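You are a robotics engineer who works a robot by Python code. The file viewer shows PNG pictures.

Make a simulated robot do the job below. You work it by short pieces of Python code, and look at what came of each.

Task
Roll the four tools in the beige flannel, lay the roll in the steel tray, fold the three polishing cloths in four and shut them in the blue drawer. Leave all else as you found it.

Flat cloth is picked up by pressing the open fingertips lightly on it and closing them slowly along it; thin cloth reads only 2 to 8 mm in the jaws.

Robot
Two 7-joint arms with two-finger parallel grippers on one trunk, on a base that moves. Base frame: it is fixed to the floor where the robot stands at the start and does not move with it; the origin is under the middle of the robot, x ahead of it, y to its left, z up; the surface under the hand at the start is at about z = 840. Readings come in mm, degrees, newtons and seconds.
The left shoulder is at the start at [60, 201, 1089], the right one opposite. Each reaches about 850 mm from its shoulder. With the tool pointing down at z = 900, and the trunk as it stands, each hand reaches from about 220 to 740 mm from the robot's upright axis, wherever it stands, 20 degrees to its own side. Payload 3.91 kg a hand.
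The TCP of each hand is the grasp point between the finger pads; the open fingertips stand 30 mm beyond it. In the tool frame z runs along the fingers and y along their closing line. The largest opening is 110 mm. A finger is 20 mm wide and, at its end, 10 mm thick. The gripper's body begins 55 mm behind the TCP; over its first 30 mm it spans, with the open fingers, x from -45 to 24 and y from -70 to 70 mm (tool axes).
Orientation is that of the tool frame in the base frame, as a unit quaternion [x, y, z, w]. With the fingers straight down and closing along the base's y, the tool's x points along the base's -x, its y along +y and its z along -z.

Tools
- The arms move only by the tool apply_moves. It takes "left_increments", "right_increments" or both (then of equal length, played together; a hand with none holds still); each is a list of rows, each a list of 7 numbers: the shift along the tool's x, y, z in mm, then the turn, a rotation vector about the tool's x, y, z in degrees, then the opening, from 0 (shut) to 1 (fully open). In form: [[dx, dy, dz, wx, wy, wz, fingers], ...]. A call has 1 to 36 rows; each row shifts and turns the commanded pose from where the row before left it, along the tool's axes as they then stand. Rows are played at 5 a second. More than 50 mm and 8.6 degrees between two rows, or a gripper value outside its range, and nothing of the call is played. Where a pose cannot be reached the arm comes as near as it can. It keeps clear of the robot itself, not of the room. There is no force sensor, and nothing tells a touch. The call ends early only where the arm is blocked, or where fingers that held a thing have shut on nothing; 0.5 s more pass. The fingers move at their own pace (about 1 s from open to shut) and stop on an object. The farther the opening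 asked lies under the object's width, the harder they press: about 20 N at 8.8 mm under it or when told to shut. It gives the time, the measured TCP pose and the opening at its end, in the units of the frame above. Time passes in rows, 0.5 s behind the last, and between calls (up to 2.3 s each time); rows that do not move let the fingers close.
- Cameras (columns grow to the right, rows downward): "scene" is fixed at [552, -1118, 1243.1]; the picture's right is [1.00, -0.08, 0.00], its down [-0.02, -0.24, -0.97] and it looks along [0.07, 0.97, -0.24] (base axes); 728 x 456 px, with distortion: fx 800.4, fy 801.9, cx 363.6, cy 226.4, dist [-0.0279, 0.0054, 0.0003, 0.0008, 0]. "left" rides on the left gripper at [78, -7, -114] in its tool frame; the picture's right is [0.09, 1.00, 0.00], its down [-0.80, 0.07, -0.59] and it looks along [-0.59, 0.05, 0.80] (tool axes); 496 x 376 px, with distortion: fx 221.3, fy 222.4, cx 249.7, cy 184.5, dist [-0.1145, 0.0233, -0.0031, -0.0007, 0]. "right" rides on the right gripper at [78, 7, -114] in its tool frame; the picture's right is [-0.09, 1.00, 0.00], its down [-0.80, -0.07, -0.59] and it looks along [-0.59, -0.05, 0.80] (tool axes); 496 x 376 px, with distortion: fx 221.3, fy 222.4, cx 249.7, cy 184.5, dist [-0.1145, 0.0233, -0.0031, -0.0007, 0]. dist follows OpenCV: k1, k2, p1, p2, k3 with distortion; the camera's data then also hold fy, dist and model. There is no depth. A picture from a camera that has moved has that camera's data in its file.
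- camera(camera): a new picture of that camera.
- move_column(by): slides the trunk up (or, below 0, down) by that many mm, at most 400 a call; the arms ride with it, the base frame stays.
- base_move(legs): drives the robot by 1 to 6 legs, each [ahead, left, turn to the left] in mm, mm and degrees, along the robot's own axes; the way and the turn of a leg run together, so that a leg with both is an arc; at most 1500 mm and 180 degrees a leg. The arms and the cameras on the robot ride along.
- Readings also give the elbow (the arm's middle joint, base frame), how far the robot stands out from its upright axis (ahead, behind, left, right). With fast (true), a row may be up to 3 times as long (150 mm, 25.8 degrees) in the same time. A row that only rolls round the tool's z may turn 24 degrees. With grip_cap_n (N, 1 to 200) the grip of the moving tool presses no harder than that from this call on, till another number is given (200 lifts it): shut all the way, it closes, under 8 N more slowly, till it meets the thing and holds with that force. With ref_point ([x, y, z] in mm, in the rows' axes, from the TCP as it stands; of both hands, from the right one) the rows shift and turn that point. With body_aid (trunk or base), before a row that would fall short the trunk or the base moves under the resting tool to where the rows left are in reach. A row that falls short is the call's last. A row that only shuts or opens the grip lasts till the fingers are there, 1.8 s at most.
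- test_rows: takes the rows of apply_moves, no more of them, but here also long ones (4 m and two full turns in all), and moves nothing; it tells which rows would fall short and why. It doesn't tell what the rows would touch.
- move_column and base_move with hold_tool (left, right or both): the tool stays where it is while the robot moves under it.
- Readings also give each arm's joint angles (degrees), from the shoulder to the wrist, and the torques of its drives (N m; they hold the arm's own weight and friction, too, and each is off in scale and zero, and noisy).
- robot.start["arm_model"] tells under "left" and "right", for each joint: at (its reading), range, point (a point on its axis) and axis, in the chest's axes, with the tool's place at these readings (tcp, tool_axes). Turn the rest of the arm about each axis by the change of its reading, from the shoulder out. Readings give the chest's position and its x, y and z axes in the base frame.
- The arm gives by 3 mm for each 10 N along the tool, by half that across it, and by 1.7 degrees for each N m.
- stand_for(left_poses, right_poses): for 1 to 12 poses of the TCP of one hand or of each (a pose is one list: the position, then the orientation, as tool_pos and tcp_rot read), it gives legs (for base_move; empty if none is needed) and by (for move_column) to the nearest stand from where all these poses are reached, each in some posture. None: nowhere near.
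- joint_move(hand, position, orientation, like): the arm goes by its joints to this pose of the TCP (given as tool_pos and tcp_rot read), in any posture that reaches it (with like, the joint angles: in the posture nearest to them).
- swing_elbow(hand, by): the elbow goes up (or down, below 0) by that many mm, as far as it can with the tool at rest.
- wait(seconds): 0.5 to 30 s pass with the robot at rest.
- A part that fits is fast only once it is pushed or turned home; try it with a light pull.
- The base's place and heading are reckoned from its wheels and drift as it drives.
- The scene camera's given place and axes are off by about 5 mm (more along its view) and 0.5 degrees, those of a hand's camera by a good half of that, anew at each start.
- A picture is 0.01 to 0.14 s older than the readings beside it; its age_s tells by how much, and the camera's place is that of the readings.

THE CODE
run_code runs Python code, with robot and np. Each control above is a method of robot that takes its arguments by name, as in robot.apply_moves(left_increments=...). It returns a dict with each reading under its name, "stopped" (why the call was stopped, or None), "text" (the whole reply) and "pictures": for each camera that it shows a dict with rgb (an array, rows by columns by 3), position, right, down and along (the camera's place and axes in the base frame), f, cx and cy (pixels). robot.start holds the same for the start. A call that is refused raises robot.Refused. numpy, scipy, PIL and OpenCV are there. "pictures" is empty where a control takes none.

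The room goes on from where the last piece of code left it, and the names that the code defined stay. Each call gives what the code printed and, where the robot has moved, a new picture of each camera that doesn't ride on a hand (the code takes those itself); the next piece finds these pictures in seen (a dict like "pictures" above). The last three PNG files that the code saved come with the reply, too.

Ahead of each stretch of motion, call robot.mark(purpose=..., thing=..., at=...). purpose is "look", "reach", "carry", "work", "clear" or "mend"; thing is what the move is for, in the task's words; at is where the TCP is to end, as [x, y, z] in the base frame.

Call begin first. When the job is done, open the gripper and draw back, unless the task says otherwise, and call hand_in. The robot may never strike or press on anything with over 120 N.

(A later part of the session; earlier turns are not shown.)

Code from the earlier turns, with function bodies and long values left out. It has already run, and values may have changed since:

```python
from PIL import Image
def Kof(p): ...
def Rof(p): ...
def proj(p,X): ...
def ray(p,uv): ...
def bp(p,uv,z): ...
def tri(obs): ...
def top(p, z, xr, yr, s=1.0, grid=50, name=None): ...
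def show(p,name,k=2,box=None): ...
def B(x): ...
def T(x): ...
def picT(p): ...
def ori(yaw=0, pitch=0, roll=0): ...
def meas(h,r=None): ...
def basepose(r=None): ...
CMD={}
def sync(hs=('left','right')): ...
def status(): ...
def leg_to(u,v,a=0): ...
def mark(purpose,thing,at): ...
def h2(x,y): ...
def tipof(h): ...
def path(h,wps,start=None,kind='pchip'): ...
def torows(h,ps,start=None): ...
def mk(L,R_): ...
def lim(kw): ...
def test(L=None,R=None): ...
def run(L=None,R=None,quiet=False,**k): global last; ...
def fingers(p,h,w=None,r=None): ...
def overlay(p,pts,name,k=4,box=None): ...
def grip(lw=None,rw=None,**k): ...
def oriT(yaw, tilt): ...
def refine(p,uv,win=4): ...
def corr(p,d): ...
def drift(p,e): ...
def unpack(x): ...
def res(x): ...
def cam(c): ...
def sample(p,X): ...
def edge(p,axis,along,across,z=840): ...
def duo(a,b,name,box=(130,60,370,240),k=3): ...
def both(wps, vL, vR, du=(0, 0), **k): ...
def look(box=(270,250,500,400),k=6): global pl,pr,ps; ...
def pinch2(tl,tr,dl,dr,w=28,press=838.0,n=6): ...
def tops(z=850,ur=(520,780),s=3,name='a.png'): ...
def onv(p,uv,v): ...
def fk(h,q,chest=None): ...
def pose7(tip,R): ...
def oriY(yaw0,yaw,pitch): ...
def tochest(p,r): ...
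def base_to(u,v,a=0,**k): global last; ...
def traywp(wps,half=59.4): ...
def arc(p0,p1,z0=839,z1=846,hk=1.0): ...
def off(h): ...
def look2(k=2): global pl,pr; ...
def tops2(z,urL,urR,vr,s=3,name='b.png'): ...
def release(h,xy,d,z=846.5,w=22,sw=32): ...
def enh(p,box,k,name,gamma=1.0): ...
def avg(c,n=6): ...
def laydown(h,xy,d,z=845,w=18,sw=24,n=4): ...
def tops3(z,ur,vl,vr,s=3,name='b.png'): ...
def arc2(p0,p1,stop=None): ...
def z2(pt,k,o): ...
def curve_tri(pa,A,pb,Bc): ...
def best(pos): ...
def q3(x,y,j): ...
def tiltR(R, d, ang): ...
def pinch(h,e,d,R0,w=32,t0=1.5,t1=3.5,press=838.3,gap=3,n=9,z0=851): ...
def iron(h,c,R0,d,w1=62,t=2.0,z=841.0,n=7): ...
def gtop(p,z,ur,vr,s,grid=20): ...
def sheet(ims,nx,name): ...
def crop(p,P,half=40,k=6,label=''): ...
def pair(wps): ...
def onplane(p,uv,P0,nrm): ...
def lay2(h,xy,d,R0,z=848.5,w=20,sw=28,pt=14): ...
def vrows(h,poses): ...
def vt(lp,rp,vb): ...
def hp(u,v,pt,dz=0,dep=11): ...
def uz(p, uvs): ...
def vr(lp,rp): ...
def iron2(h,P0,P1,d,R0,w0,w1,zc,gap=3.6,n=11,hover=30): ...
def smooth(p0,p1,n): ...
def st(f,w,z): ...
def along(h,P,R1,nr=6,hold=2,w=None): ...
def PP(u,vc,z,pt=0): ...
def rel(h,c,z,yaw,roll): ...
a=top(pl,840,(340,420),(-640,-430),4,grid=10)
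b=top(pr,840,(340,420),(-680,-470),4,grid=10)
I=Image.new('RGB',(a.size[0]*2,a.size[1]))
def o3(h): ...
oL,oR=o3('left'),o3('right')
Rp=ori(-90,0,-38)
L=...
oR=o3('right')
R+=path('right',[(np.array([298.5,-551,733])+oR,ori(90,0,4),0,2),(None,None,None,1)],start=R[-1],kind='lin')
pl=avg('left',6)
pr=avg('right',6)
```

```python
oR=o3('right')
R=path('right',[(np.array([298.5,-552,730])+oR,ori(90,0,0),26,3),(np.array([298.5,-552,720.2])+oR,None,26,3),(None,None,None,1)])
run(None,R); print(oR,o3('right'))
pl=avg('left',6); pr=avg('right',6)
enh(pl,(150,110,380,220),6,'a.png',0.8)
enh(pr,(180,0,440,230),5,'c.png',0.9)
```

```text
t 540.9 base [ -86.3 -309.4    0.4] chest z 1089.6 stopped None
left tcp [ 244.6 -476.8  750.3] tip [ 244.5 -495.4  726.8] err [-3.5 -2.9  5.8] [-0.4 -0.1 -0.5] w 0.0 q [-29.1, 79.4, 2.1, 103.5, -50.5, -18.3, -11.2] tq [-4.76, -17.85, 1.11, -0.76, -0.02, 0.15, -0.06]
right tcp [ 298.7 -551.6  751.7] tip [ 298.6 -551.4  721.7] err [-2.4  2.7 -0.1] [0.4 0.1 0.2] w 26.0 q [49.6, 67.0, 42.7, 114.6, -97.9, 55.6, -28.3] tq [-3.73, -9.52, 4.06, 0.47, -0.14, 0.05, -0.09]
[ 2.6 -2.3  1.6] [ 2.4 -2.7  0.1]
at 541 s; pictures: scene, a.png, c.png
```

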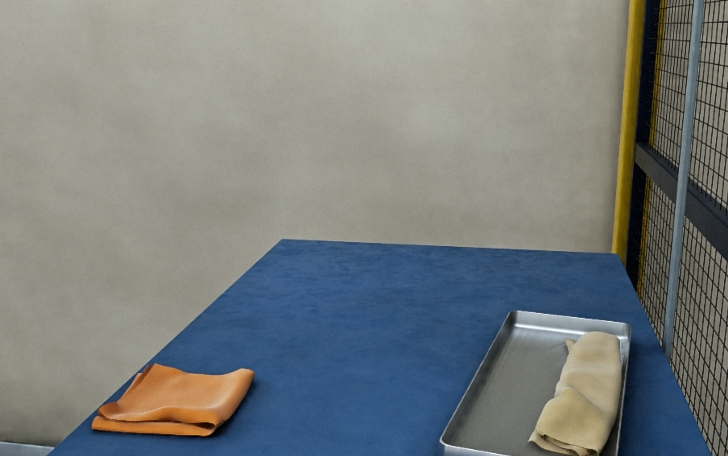

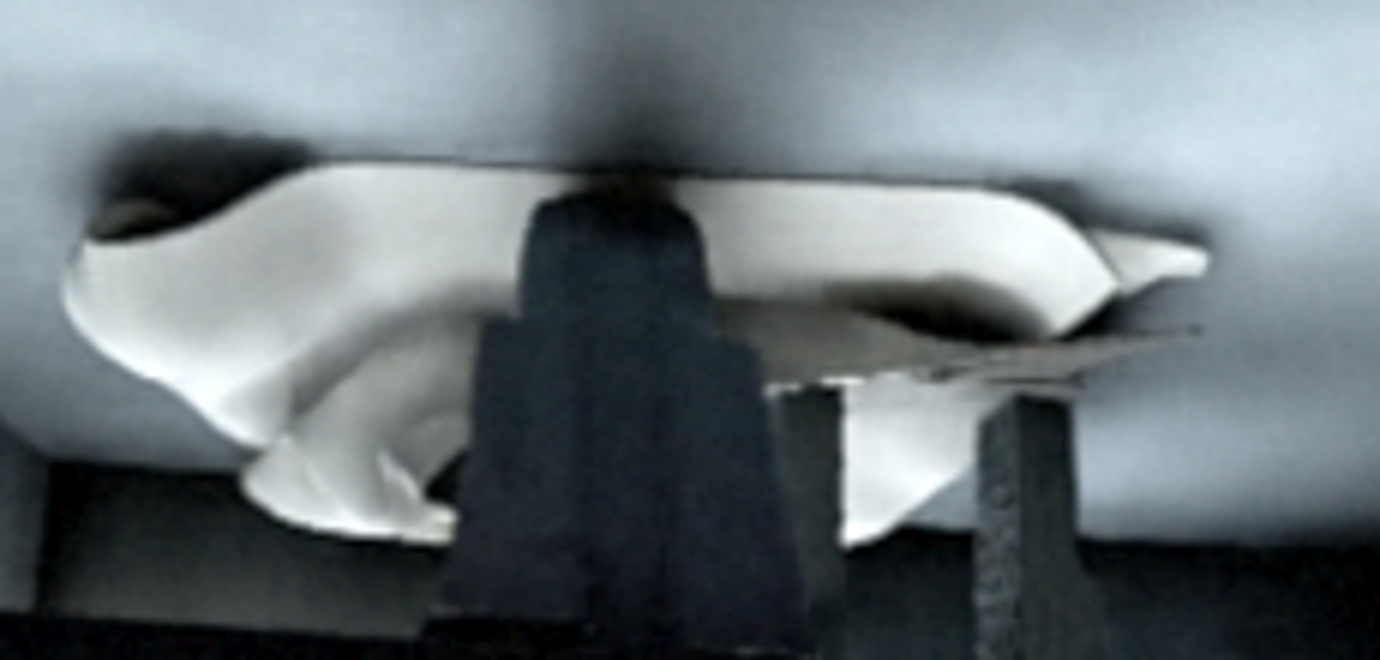

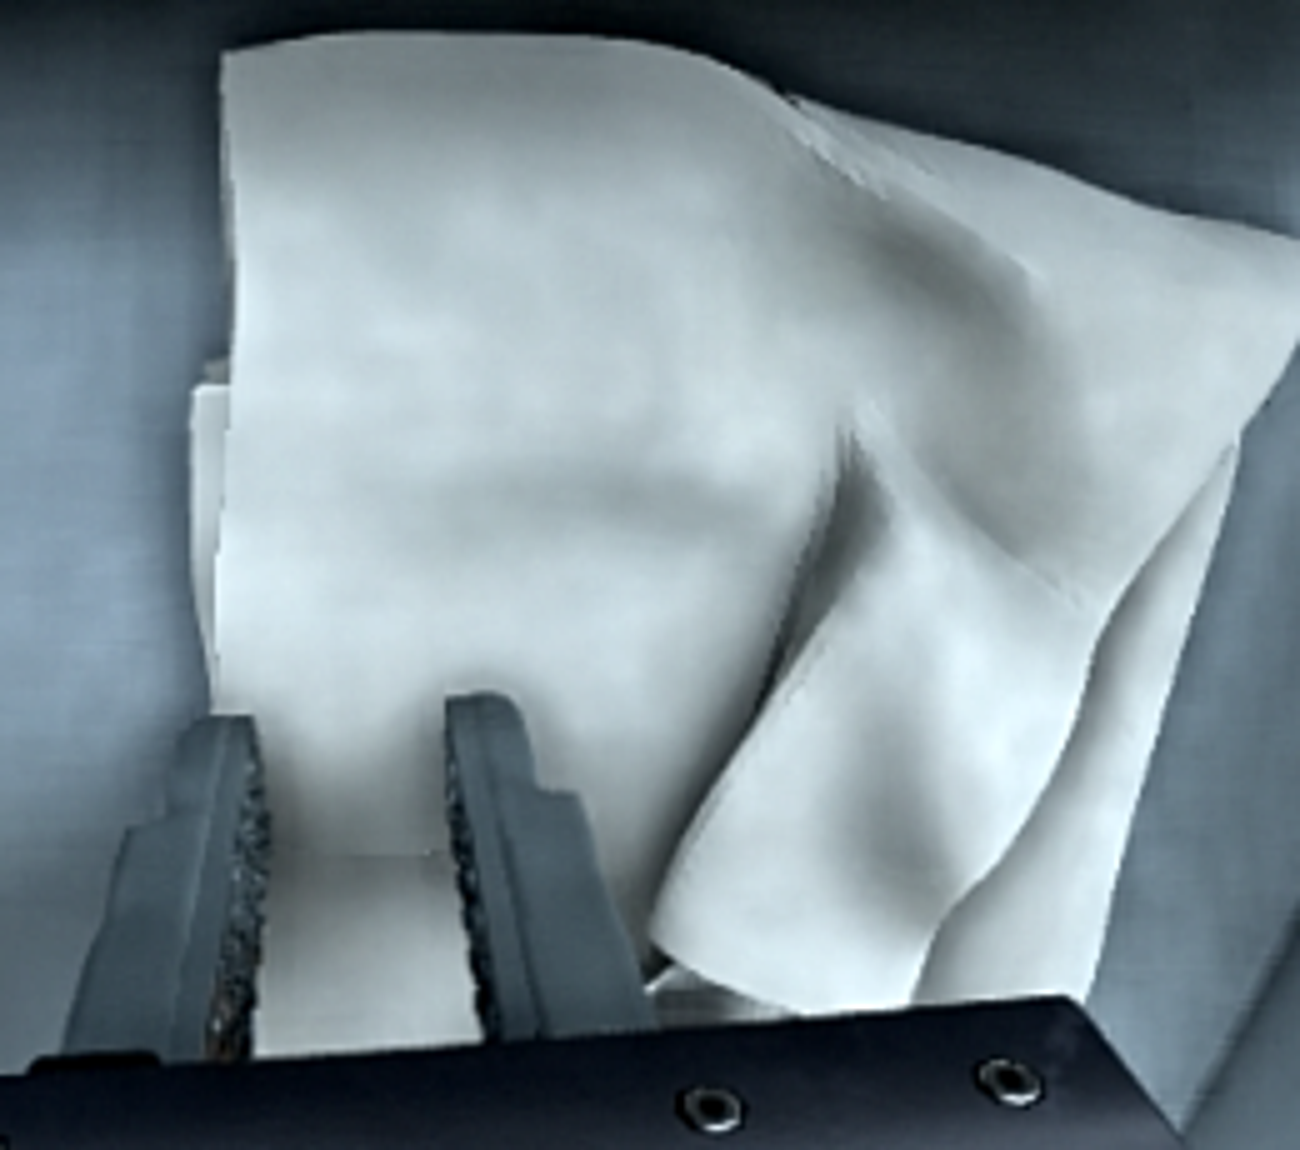

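```python
t0=CMD['right'][0]+30*CMD['right'][1][:,2]
R=path('right',[(t0+[0,0,.6],None,26,1),(None,None,0,8),(None,None,0,2),(t0+[0,1,13],ori(90,0,4),0,2),(None,None,None,1)],kind='lin')
run(None,R)
pl=avg('left',6); pr=avg('right',6)
enh(pl,(150,110,380,220),6,'a.png',0.8)
enh(pr,(180,0,440,230),5,'c.png',0.9)
```

```text
t 545.5 base [ -86.3 -309.4    0.4] chest z 1089.4 stopped None
left tcp [ 244.7 -476.8  750.3] tip [ 244.5 -495.4  726.8] err [-3.4 -2.9  5.8] [-0.4  0.  -0.5] w 0.0 q [-29.1, 79.4, 2.1, 103.6, -50.5, -18.3, -11.2] tq [-4.86, -18.73, 0.99, -0.65, 0.02, 0.08, -0.08]
right tcp [ 299.4 -553.5  762.6] tip [ 299.3 -551.2  732.7] err [-1.7  1.9 -2.1] [0.4 0.1 0.2] w 1.8 q [52.6, 65.1, 44.9, 115.0, -93.6, 52.9, -33.4] tq [-4.46, -10.25, 5.06, 1.62, 0.17, -0.01, -0.05]
at 545 s; pictures: scene, a.png, c.png
```

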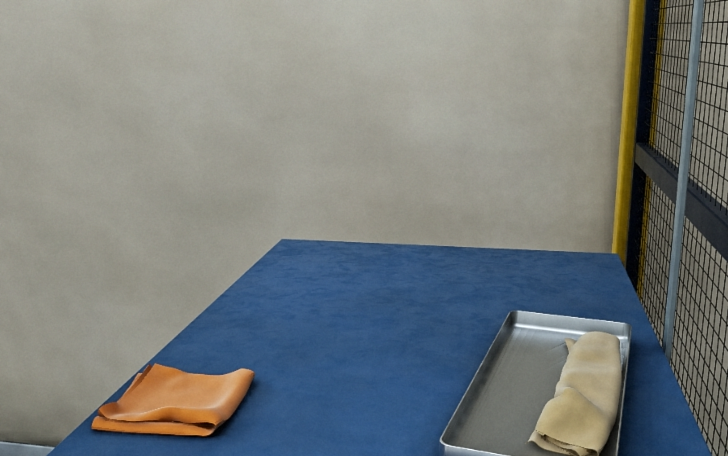

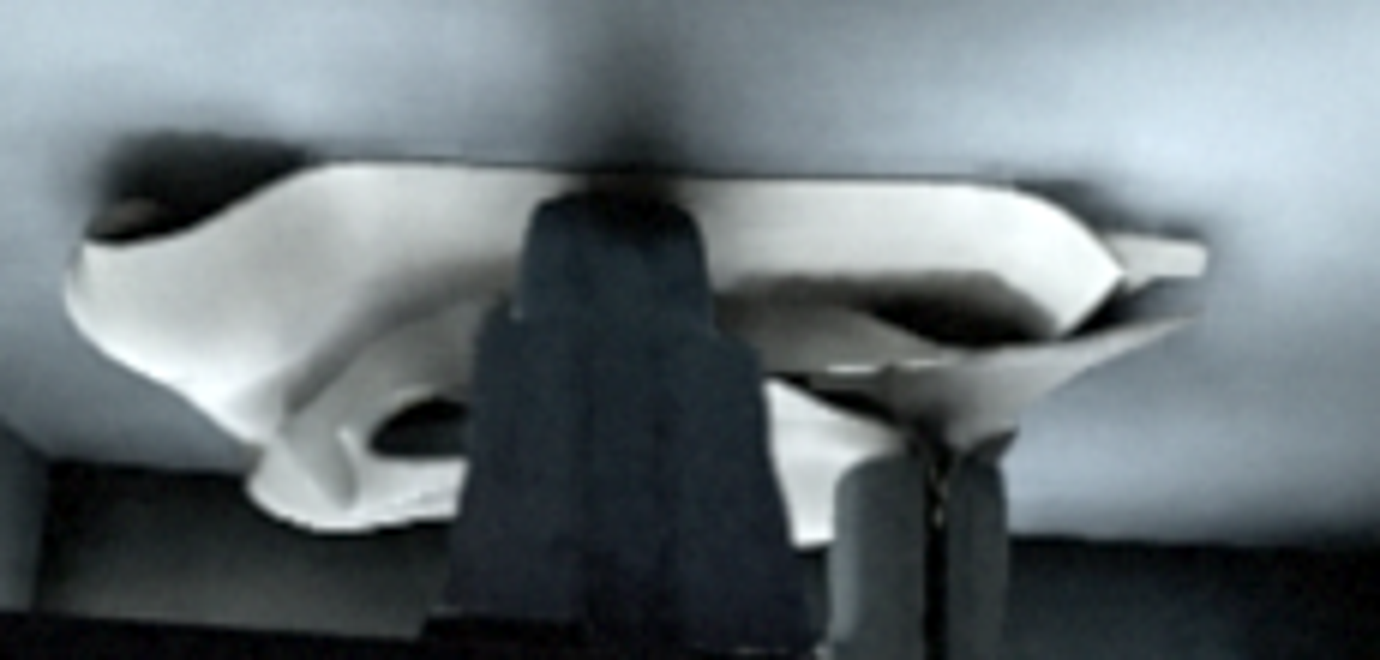

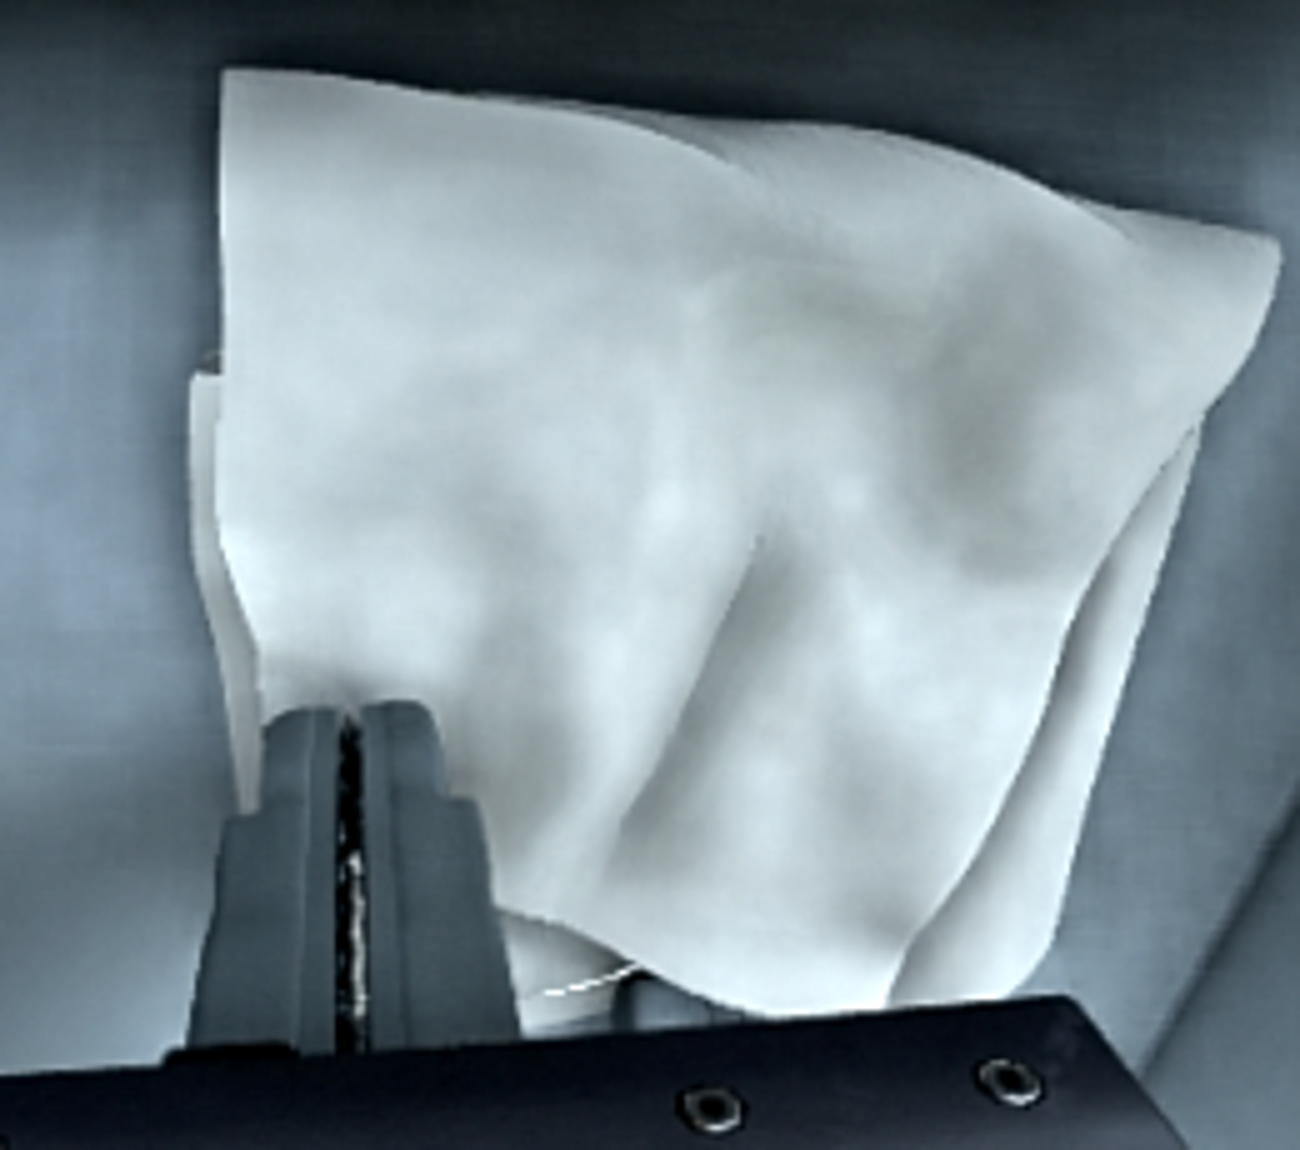

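```python
oR=o3('right')
R=path('right',[(np.array([296,-530,736])+oR,ori(90,0,10),0,3),(np.array([292,-511,731])+oR,ori(90,0,15),0,3),(None,None,None,1)])
r=test(None,R)
if 'every row' in r['text']:
    mark('mend','white polishing cloth',(292,-519,760))
    run(None,R)
    pl=avg('left',6); pr=avg('right',6)
    enh(pl,(150,110,380,220),6,'a.png',0.8)
    enh(pr,(180,0,440,230),5,'c.png',0.9)
    top(pr,724,(150,350),(-660,-450),4,grid=20,name='b.png')
```

```text
{'right_increments': (np.float64(7.5), np.float64(2.0), 7)}
every row is in reach
t 546.9 base [ -86.3 -309.4    0.4] chest z 1090.3 stopped None
left tcp [ 244.6 -476.9  750.3] tip [ 244.5 -495.6  726.8] err [-3.5 -3.   5.8] [-0.4  0.  -0.5] w 0.0 q [-29.1, 79.5, 2.1, 103.5, -50.5, -18.4, -11.2] tq [-4.68, -19.05, 1.02, -0.73, -0.01, 0.14, -0.08]
right tcp [ 291.3 -518.7  760.4] tip [ 291.1 -510.8  731.5] err [-2.4  2.  -1.7] [0.3 0.4 0.2] w 1.8 q [56.5, 68.7, 47.6, 115.4, -89.2, 47.5, -38.6] tq [-3.95, -9.35, 5.33, 1.98, 0.28, -0.29, -0.08]
at 547 s; pictures: scene, a.png, c.png, b.png
```

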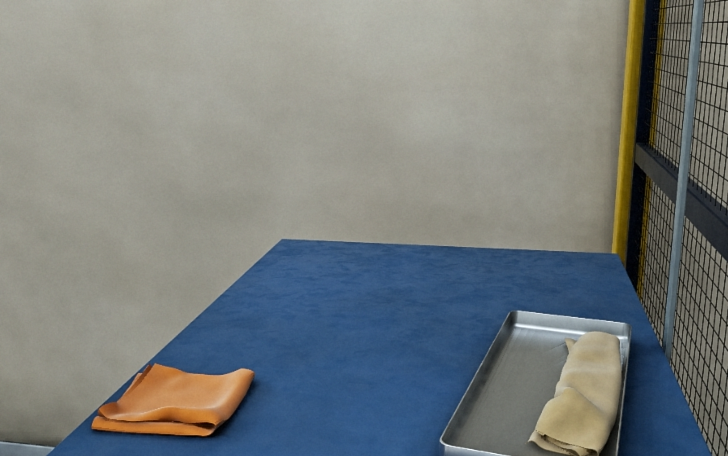

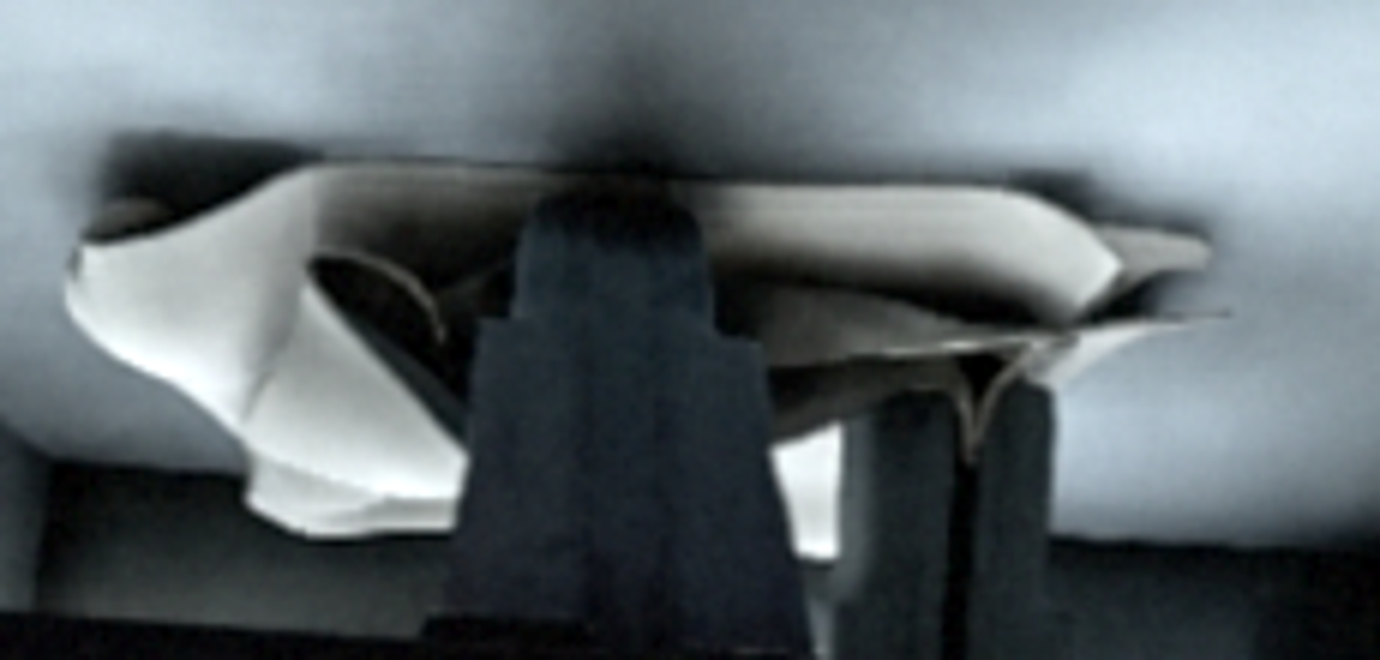

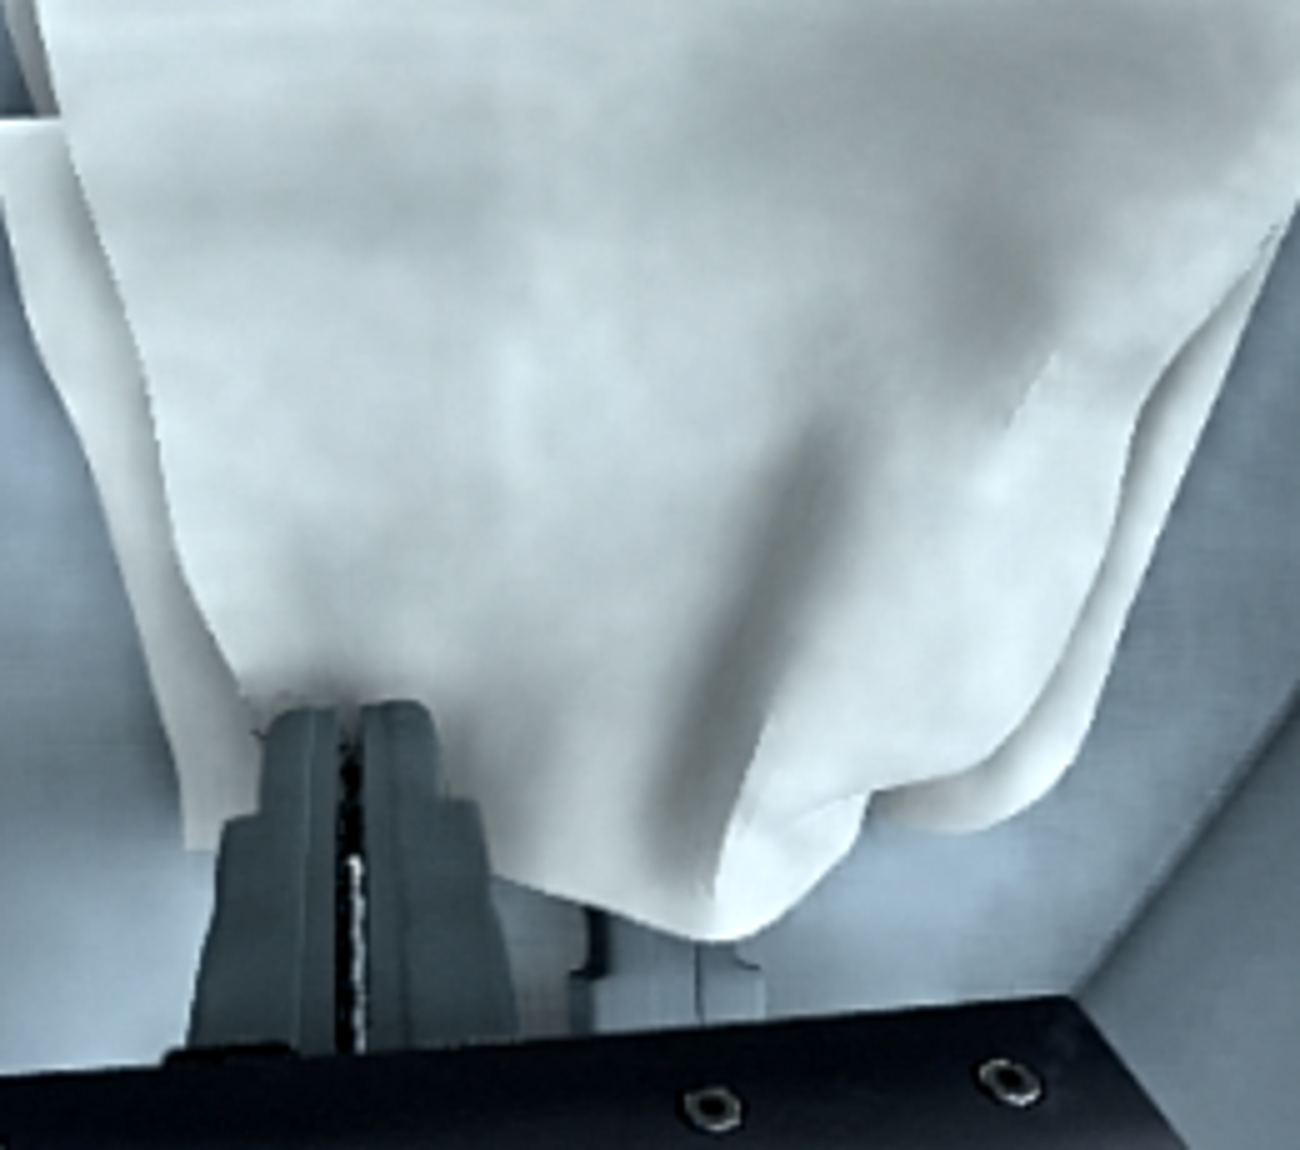

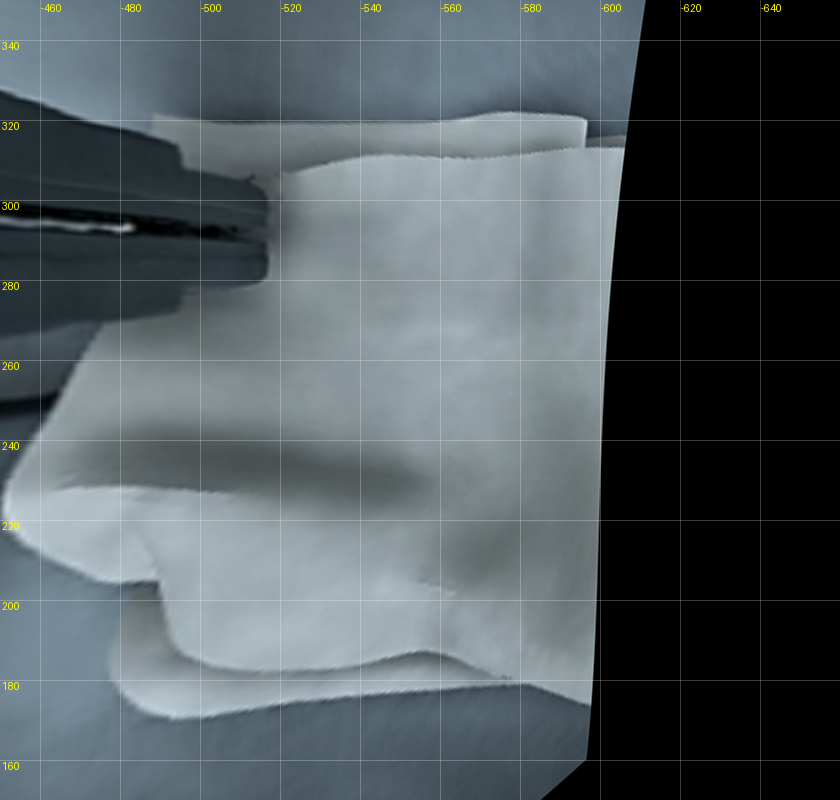

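```python
oR=o3('right'); oL=np.array([3.1,1.6,-2.8])
R=path('right',[(np.array([293,-511,726])+oR,ori(90,0,13),0,2),(None,None,30,4),(None,None,30,1),(np.array([290,-520,760])+oR,ori(90,0,10),40,2),(np.array([262,-570,835])+oR,ori(90,0,0),90,5),(None,None,None,1)])
L=path('left',[(None,None,None,3),(np.array([245,-470,745])+oL,None,2,3),(np.array([245,-455,790])+oL,ori(-90,0,-22),40,4),(np.array([245,-465,830])+oL,ori(-90,0,-8),90,4),(None,None,None,1)])
r=test(L,R)
if 'every row' in r['text']:
    mark('mend','white polishing cloth',(262,-570,865))
    run(L,R)
    pl=avg('left',8); pr=avg('right',8)
    duo(pl,pr,'a.png',box=(130,20,370,220),k=4)
    tops3(724,(130,380),(-670,-430),(-670,-430),3,'b.png')
```

```text
{'left_increments': (np.float64(14.6), np.float64(4.0), 15), 'right_increments': (np.float64(24.3), np.float64(2.0), 15)}
every row is in reach
t 550.7 base [ -86.3 -309.4    0.4] chest z 1089.1 stopped None
left tcp [ 244.8 -460.9  860. ] tip [ 244.6 -465.1  830.3] err [-3.3 -1.6  3.1] [-0.1  0.3 -0.1] w 89.8 q [-34.3, 63.3, 16.9, 99.5, -43.7, 35.3, -7.3] tq [-4.93, -22.59, 2.21, -3.34, -0.08, -0.29, -0.02]
right tcp [ 262.6 -570.4  865. ] tip [ 262.6 -570.2  835. ] err [-1.8  1.6 -1.7] [ 0.4 -0.   0.1] w 90.0 q [58.0, 47.4, 57.2, 126.7, -80.4, 58.7, -35.1] tq [-3.67, -8.39, 4.34, -0.81, 0.09, 0.22, -0.08]
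at 551 s; pictures: scene, a.png, b.png
```

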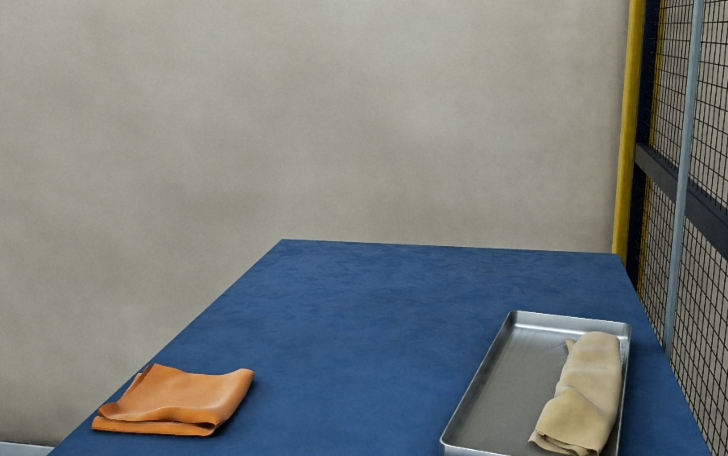

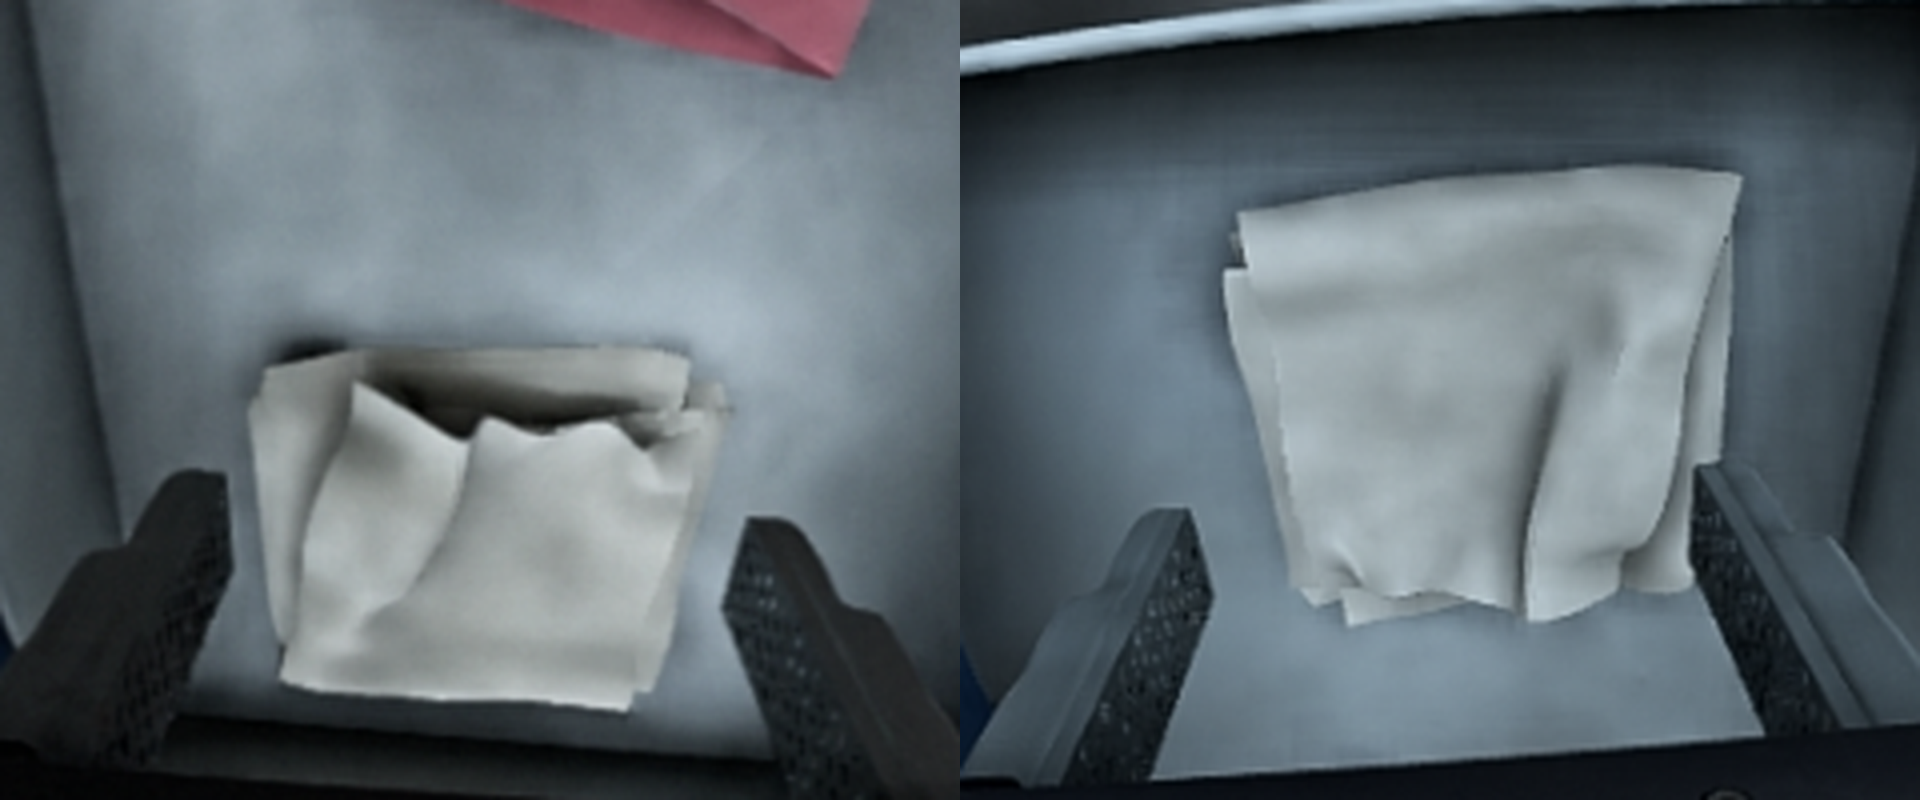

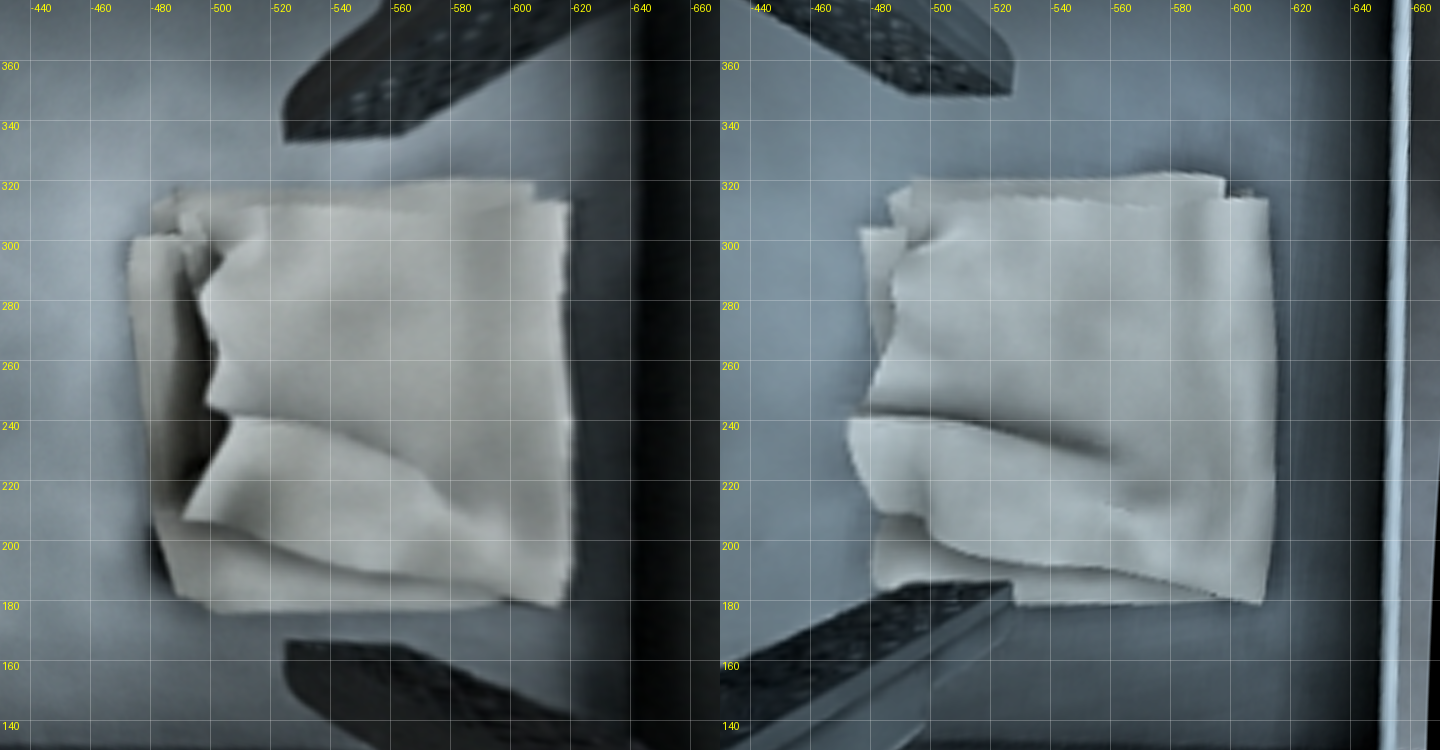

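```python
print(off('right'),o3('right'))
dd=np.array([-1.,0.])
R=iron2('right',(297,-518),(297,-540),dd,ori(90),26,100,721.9,gap=3.4,n=11,hover=40)
e=R[-1][0]+30*R[-1][1][:,2]
R+=path('right',[((e[0],e[1],760),ori(90),100,2),((e[0]+8,e[1]-15,835),ori(90),100,3),(None,None,None,1)],start=R[-1])
L=path('left',[((275,-400,895),ori(-90,0,-4),90,5),((420,-230,930),ori(-90),80,10),((470,-170,925),None,80,5),(None,None,None,len(R)-20)])
r=test(L,R)
if 'every row' in r['text']:
    mark('mend','white polishing cloth',(e[0],e[1],755))
    run(L,R)
    pl=avg('left',8); pr=avg('right',8); ps=avg('scene',4)
    duo(pl,pr,'a.png',box=(100,10,400,230),k=3)
    a=top(pl,843,(350,580),(-290,-70),3,grid=20); b=top(pr,724,(130,360),(-670,-450),3,grid=20)
    I=Image.new('RGB',(a.size[0]*2,a.size[1]));I.paste(a,(0,0));I.paste(b,(a.size[0],0));I.save('b.png')
```

```text
[ 1.8 -1.6] [ 1.8 -1.6  1.7]
{'left_increments': (np.float64(25.2), np.float64(0.8), 27), 'right_increments': (np.float64(32.5), np.float64(1.4), 27)}
every row is in reach
t 557.0 base [ -86.3 -309.4    0.4] chest z 1089.1 stopped None
left tcp [ 468.8 -171.7  955.1] tip [ 468.6 -171.8  925.1] err [-1.2 -1.7  0.1] [-0.3  0.4 -0.3] w 80.8 q [2.6, 48.9, 20.1, 78.5, -38.4, 64.8, -59.0] tq [-6.64, -23.73, 2.8, -5.14, -0.02, 0.03, -0.07]
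right tcp [ 246.7 -554.6  862.7] tip [ 246.5 -554.4  832.7] err [-2.2  2.  -2.3] [0.4 0.3 0.2] w 99.5 q [55.6, 46.7, 55.5, 130.1, -81.5, 57.0, -30.4] tq [-2.9, -8.88, 4.47, 0.0, 0.1, 0.0, -0.08]
at 557 s; pictures: scene, a.png, b.png
```

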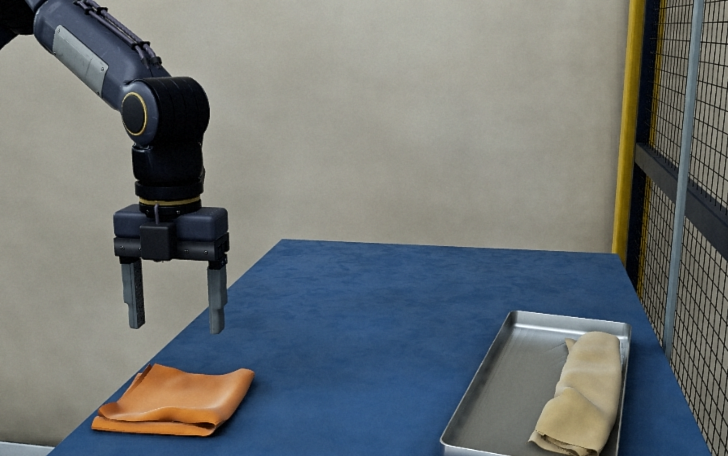

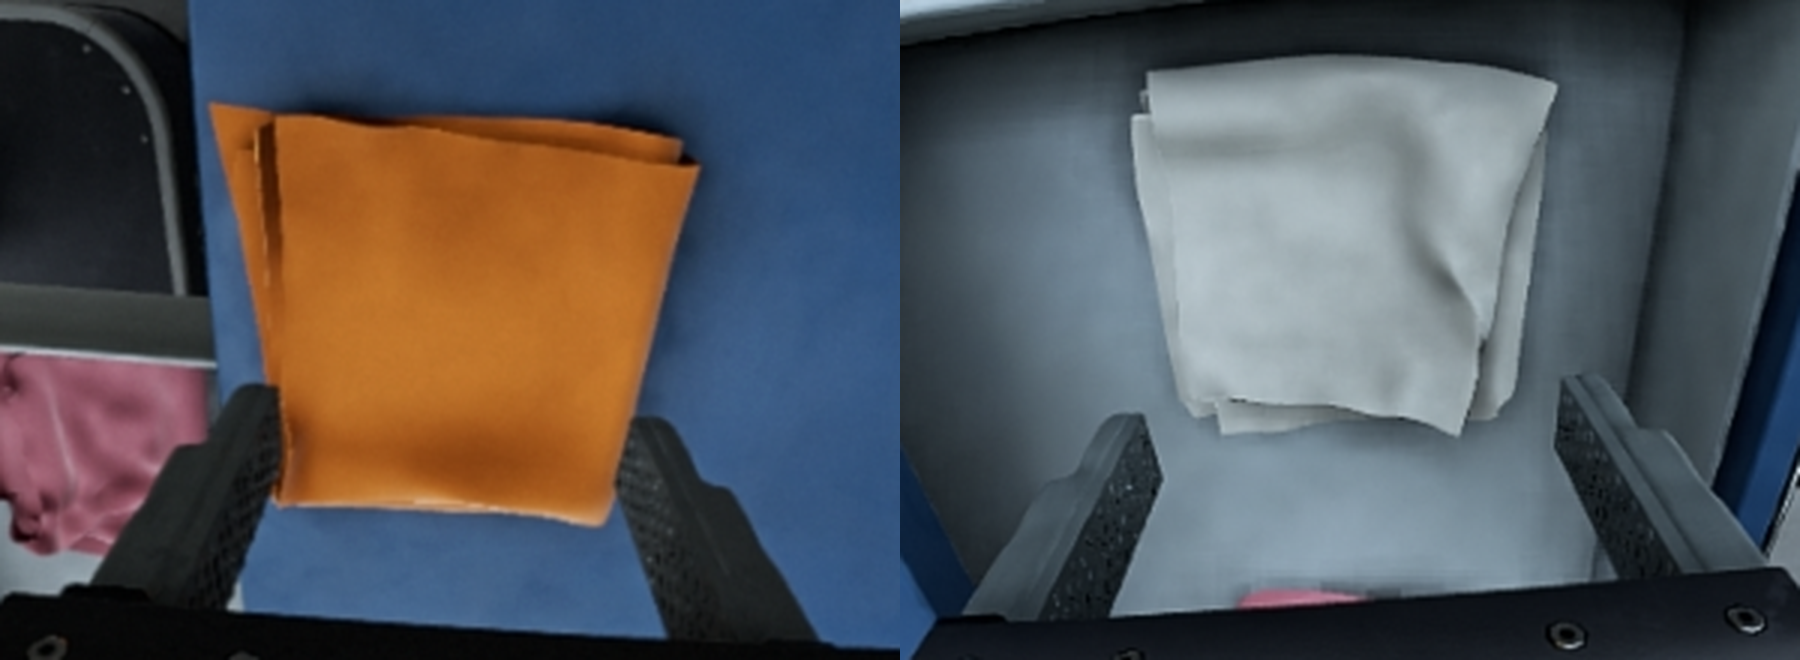

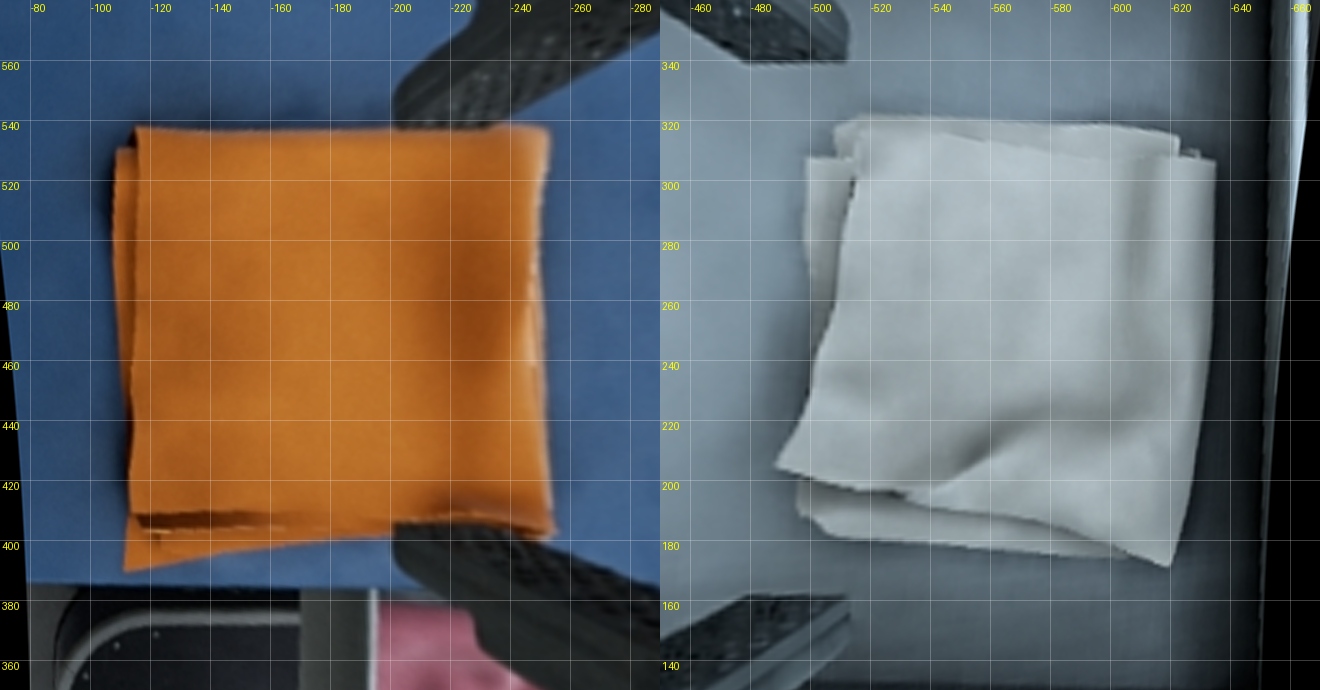

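```python
oL=o3('left'); print(oL)
L=path('left',[(np.array([486,-180,880])+oL,ori(-90),60,3),(np.array([487,-180,852])+oL,None,60,2),(np.array([487,-180,841.6])+oL,None,60,2),(None,None,None,1)])
L+=path('left',smooth(np.array([487,-180,841.6])+oL,np.array([430.5,-310,841.2])+oL+[1,0,-1],12)+[(None,None,None,1)],start=L[-1],kind='lin')
R=path('right',[((270,-520,875),ori(90,20),90,6),((300,-430,895),ori(90,42),85,7),((312,-372,882),ori(90,55),85,7),(None,None,None,1)])
r=test(L,R)
f55=ori(90,55)[:,2]
print(vr([((430,-310,842),ori(-90)),((430,-310,842),ori(-90)),((400,-270,900),ori(-90,25)),((327,-258,871),ori(-90,55)),((372,-258,840),ori(-90,55))],[((327,-362,871),ori(90,55)),((372,-362,840),ori(90,55))]))
```

```text
[ 1.2  1.7 -0.1]
{'left_increments': (np.float64(18.0), np.float64(0.0), 21), 'right_increments': (np.float64(15.3), np.float64(3.3), 21)}
every row is in reach
every row is in reach
at 557 s; pictures: scene
```

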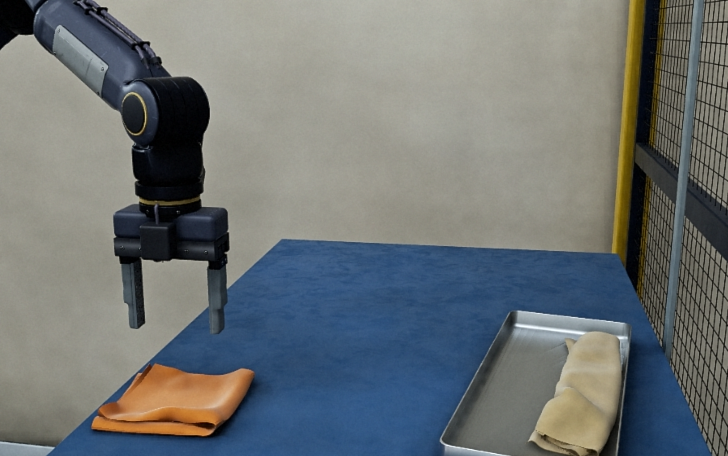

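```python
mark('work','orange polishing cloth',(430,-310,872))
run(L,R)
pl=avg('left',6); pr=avg('right',6); ps=avg('scene',3)
duo(pl,pr,'a.png',box=(60,0,440,240),k=2)
a=top(pl,843,(300,520),(-420,-200),3,grid=20); b=top(pr,843,(300,520),(-420,-200),3,grid=20)
I=Image.new('RGB',(a.size[0]*2,a.size[1]));I.paste(a,(0,0));I.paste(b,(a.size[0],0));I.save('b.png')
```

```text
t 561.7 base [ -86.3 -309.4    0.4] chest z 1089.0 stopped None
left tcp [ 430.3 -310.2  872.9] tip [ 430.1 -310.3  842.9] err [-2.4 -1.9  2.8] [-0.2  0.3 -0.3] w 60.0 q [-11.5, 62.3, 17.1, 80.2, -42.4, 55.1, -39.9] tq [-6.46, -22.03, 2.52, -3.83, 0.12, -0.06, -0.11]
right tcp [ 284.4 -369.7  898.6] tip [ 308.9 -369.5  881.3] err [-3.   2.3 -0.6] [0.4 0.2 0.2] w 86.5 q [4.7, 73.0, 38.7, 142.1, -144.3, 100.8, 49.5] tq [-4.13, -8.69, 3.87, 2.09, -0.62, 0.88, -0.1]
at 562 s; pictures: scene, a.png, b.png
```

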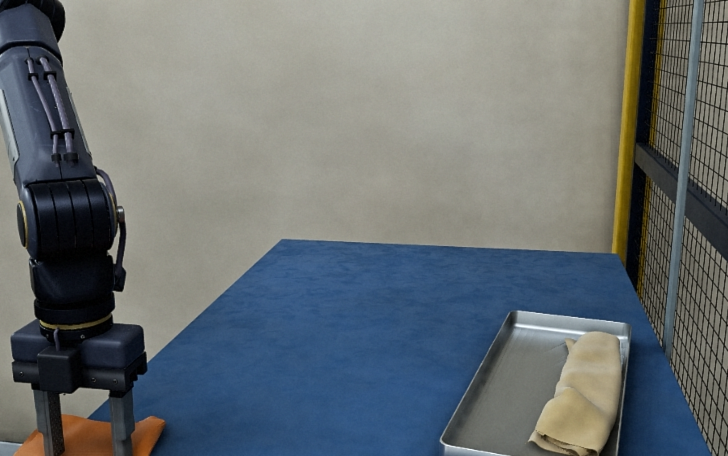

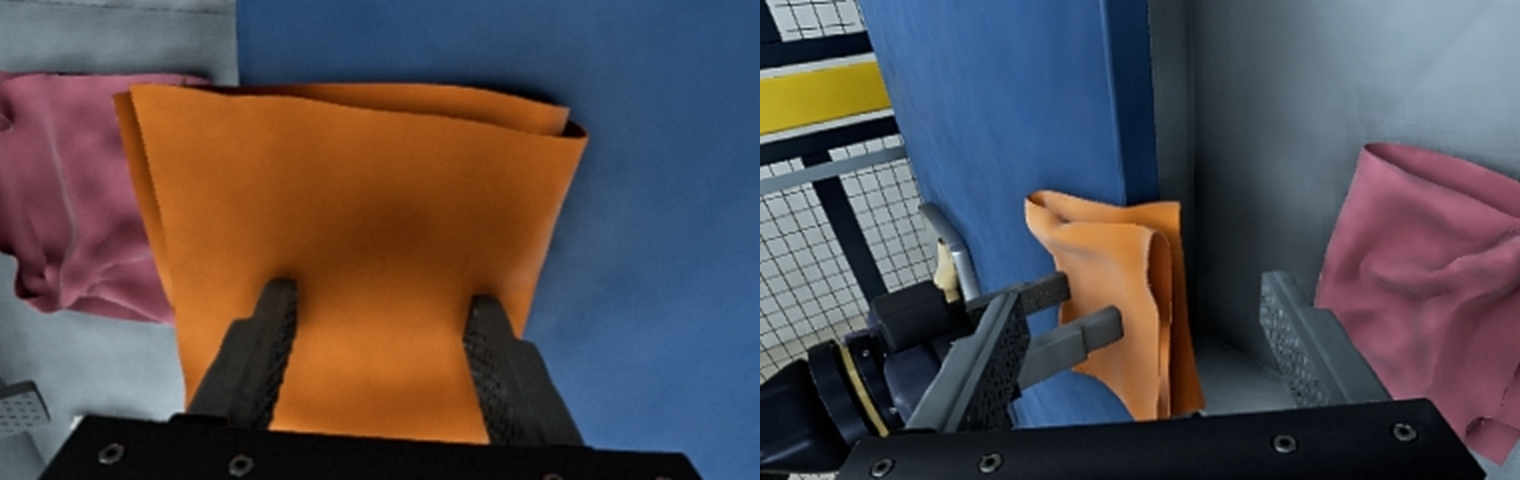

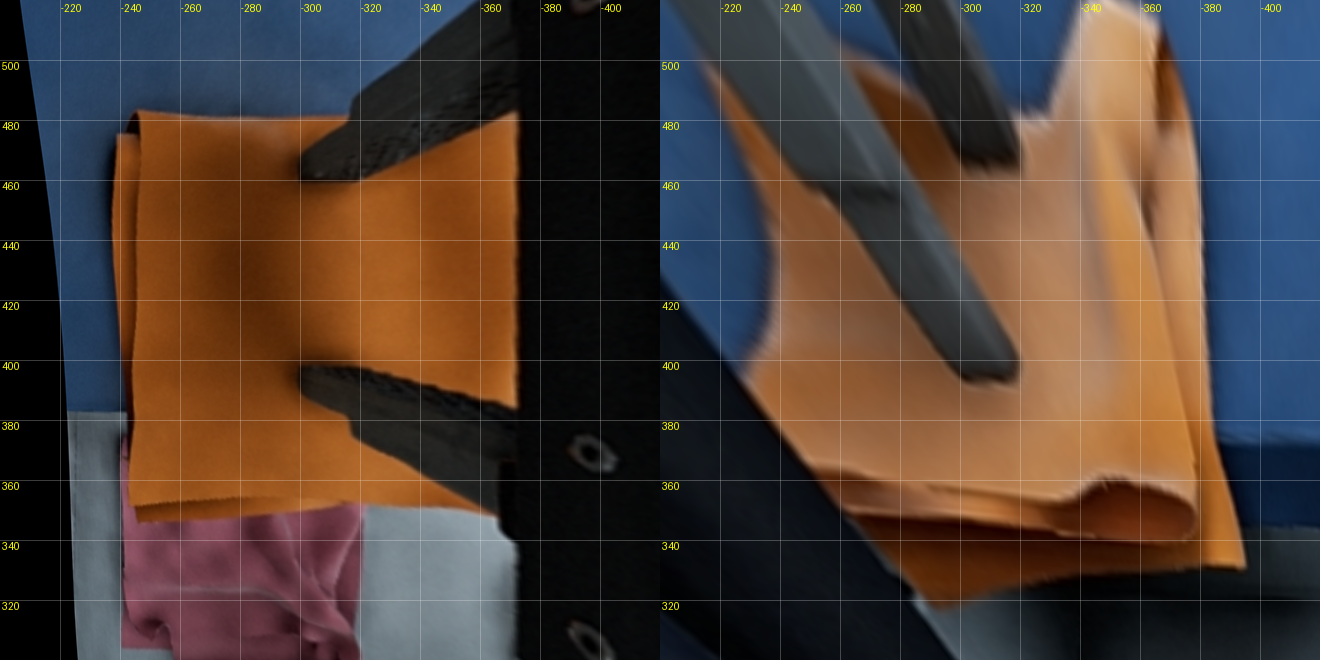

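```python
enh(pr,(170,70,340,230),7,'a.png',0.8)
for nm,uv,v in [('lowR',(270,101.5),-383),('flapR',(260,116),-378),('flapRlow',(265,121),-372),('flapRtop',(254.5,126),-360),('lowMid',(274,150),-335),('lowL',(281,203),-262),('topMid',(259,165),-310)]:
    print(nm,onplane(pr,np.array(uv,float),[0,v,0],np.array([0,1.,0])).round(1))
print(bp(pr,np.array([[242,95.],[238,50]]),840))
```

```text
lowR [ 360.8 -383.   818.3]
flapR [ 346.9 -378.   842. ]
flapRlow [ 346.1 -372.   837.2]
flapRtop [ 368.3 -360.   834.5]
lowMid [ 349.8 -335.   824.6]
lowL [ 343.1 -262.   821.7]
topMid [ 370.1 -310.   831.8]
[[ 377.2 -391.7  840. ]
 [ 375.3 -431.9  840. ]]
at 562 s; pictures: a.png
```

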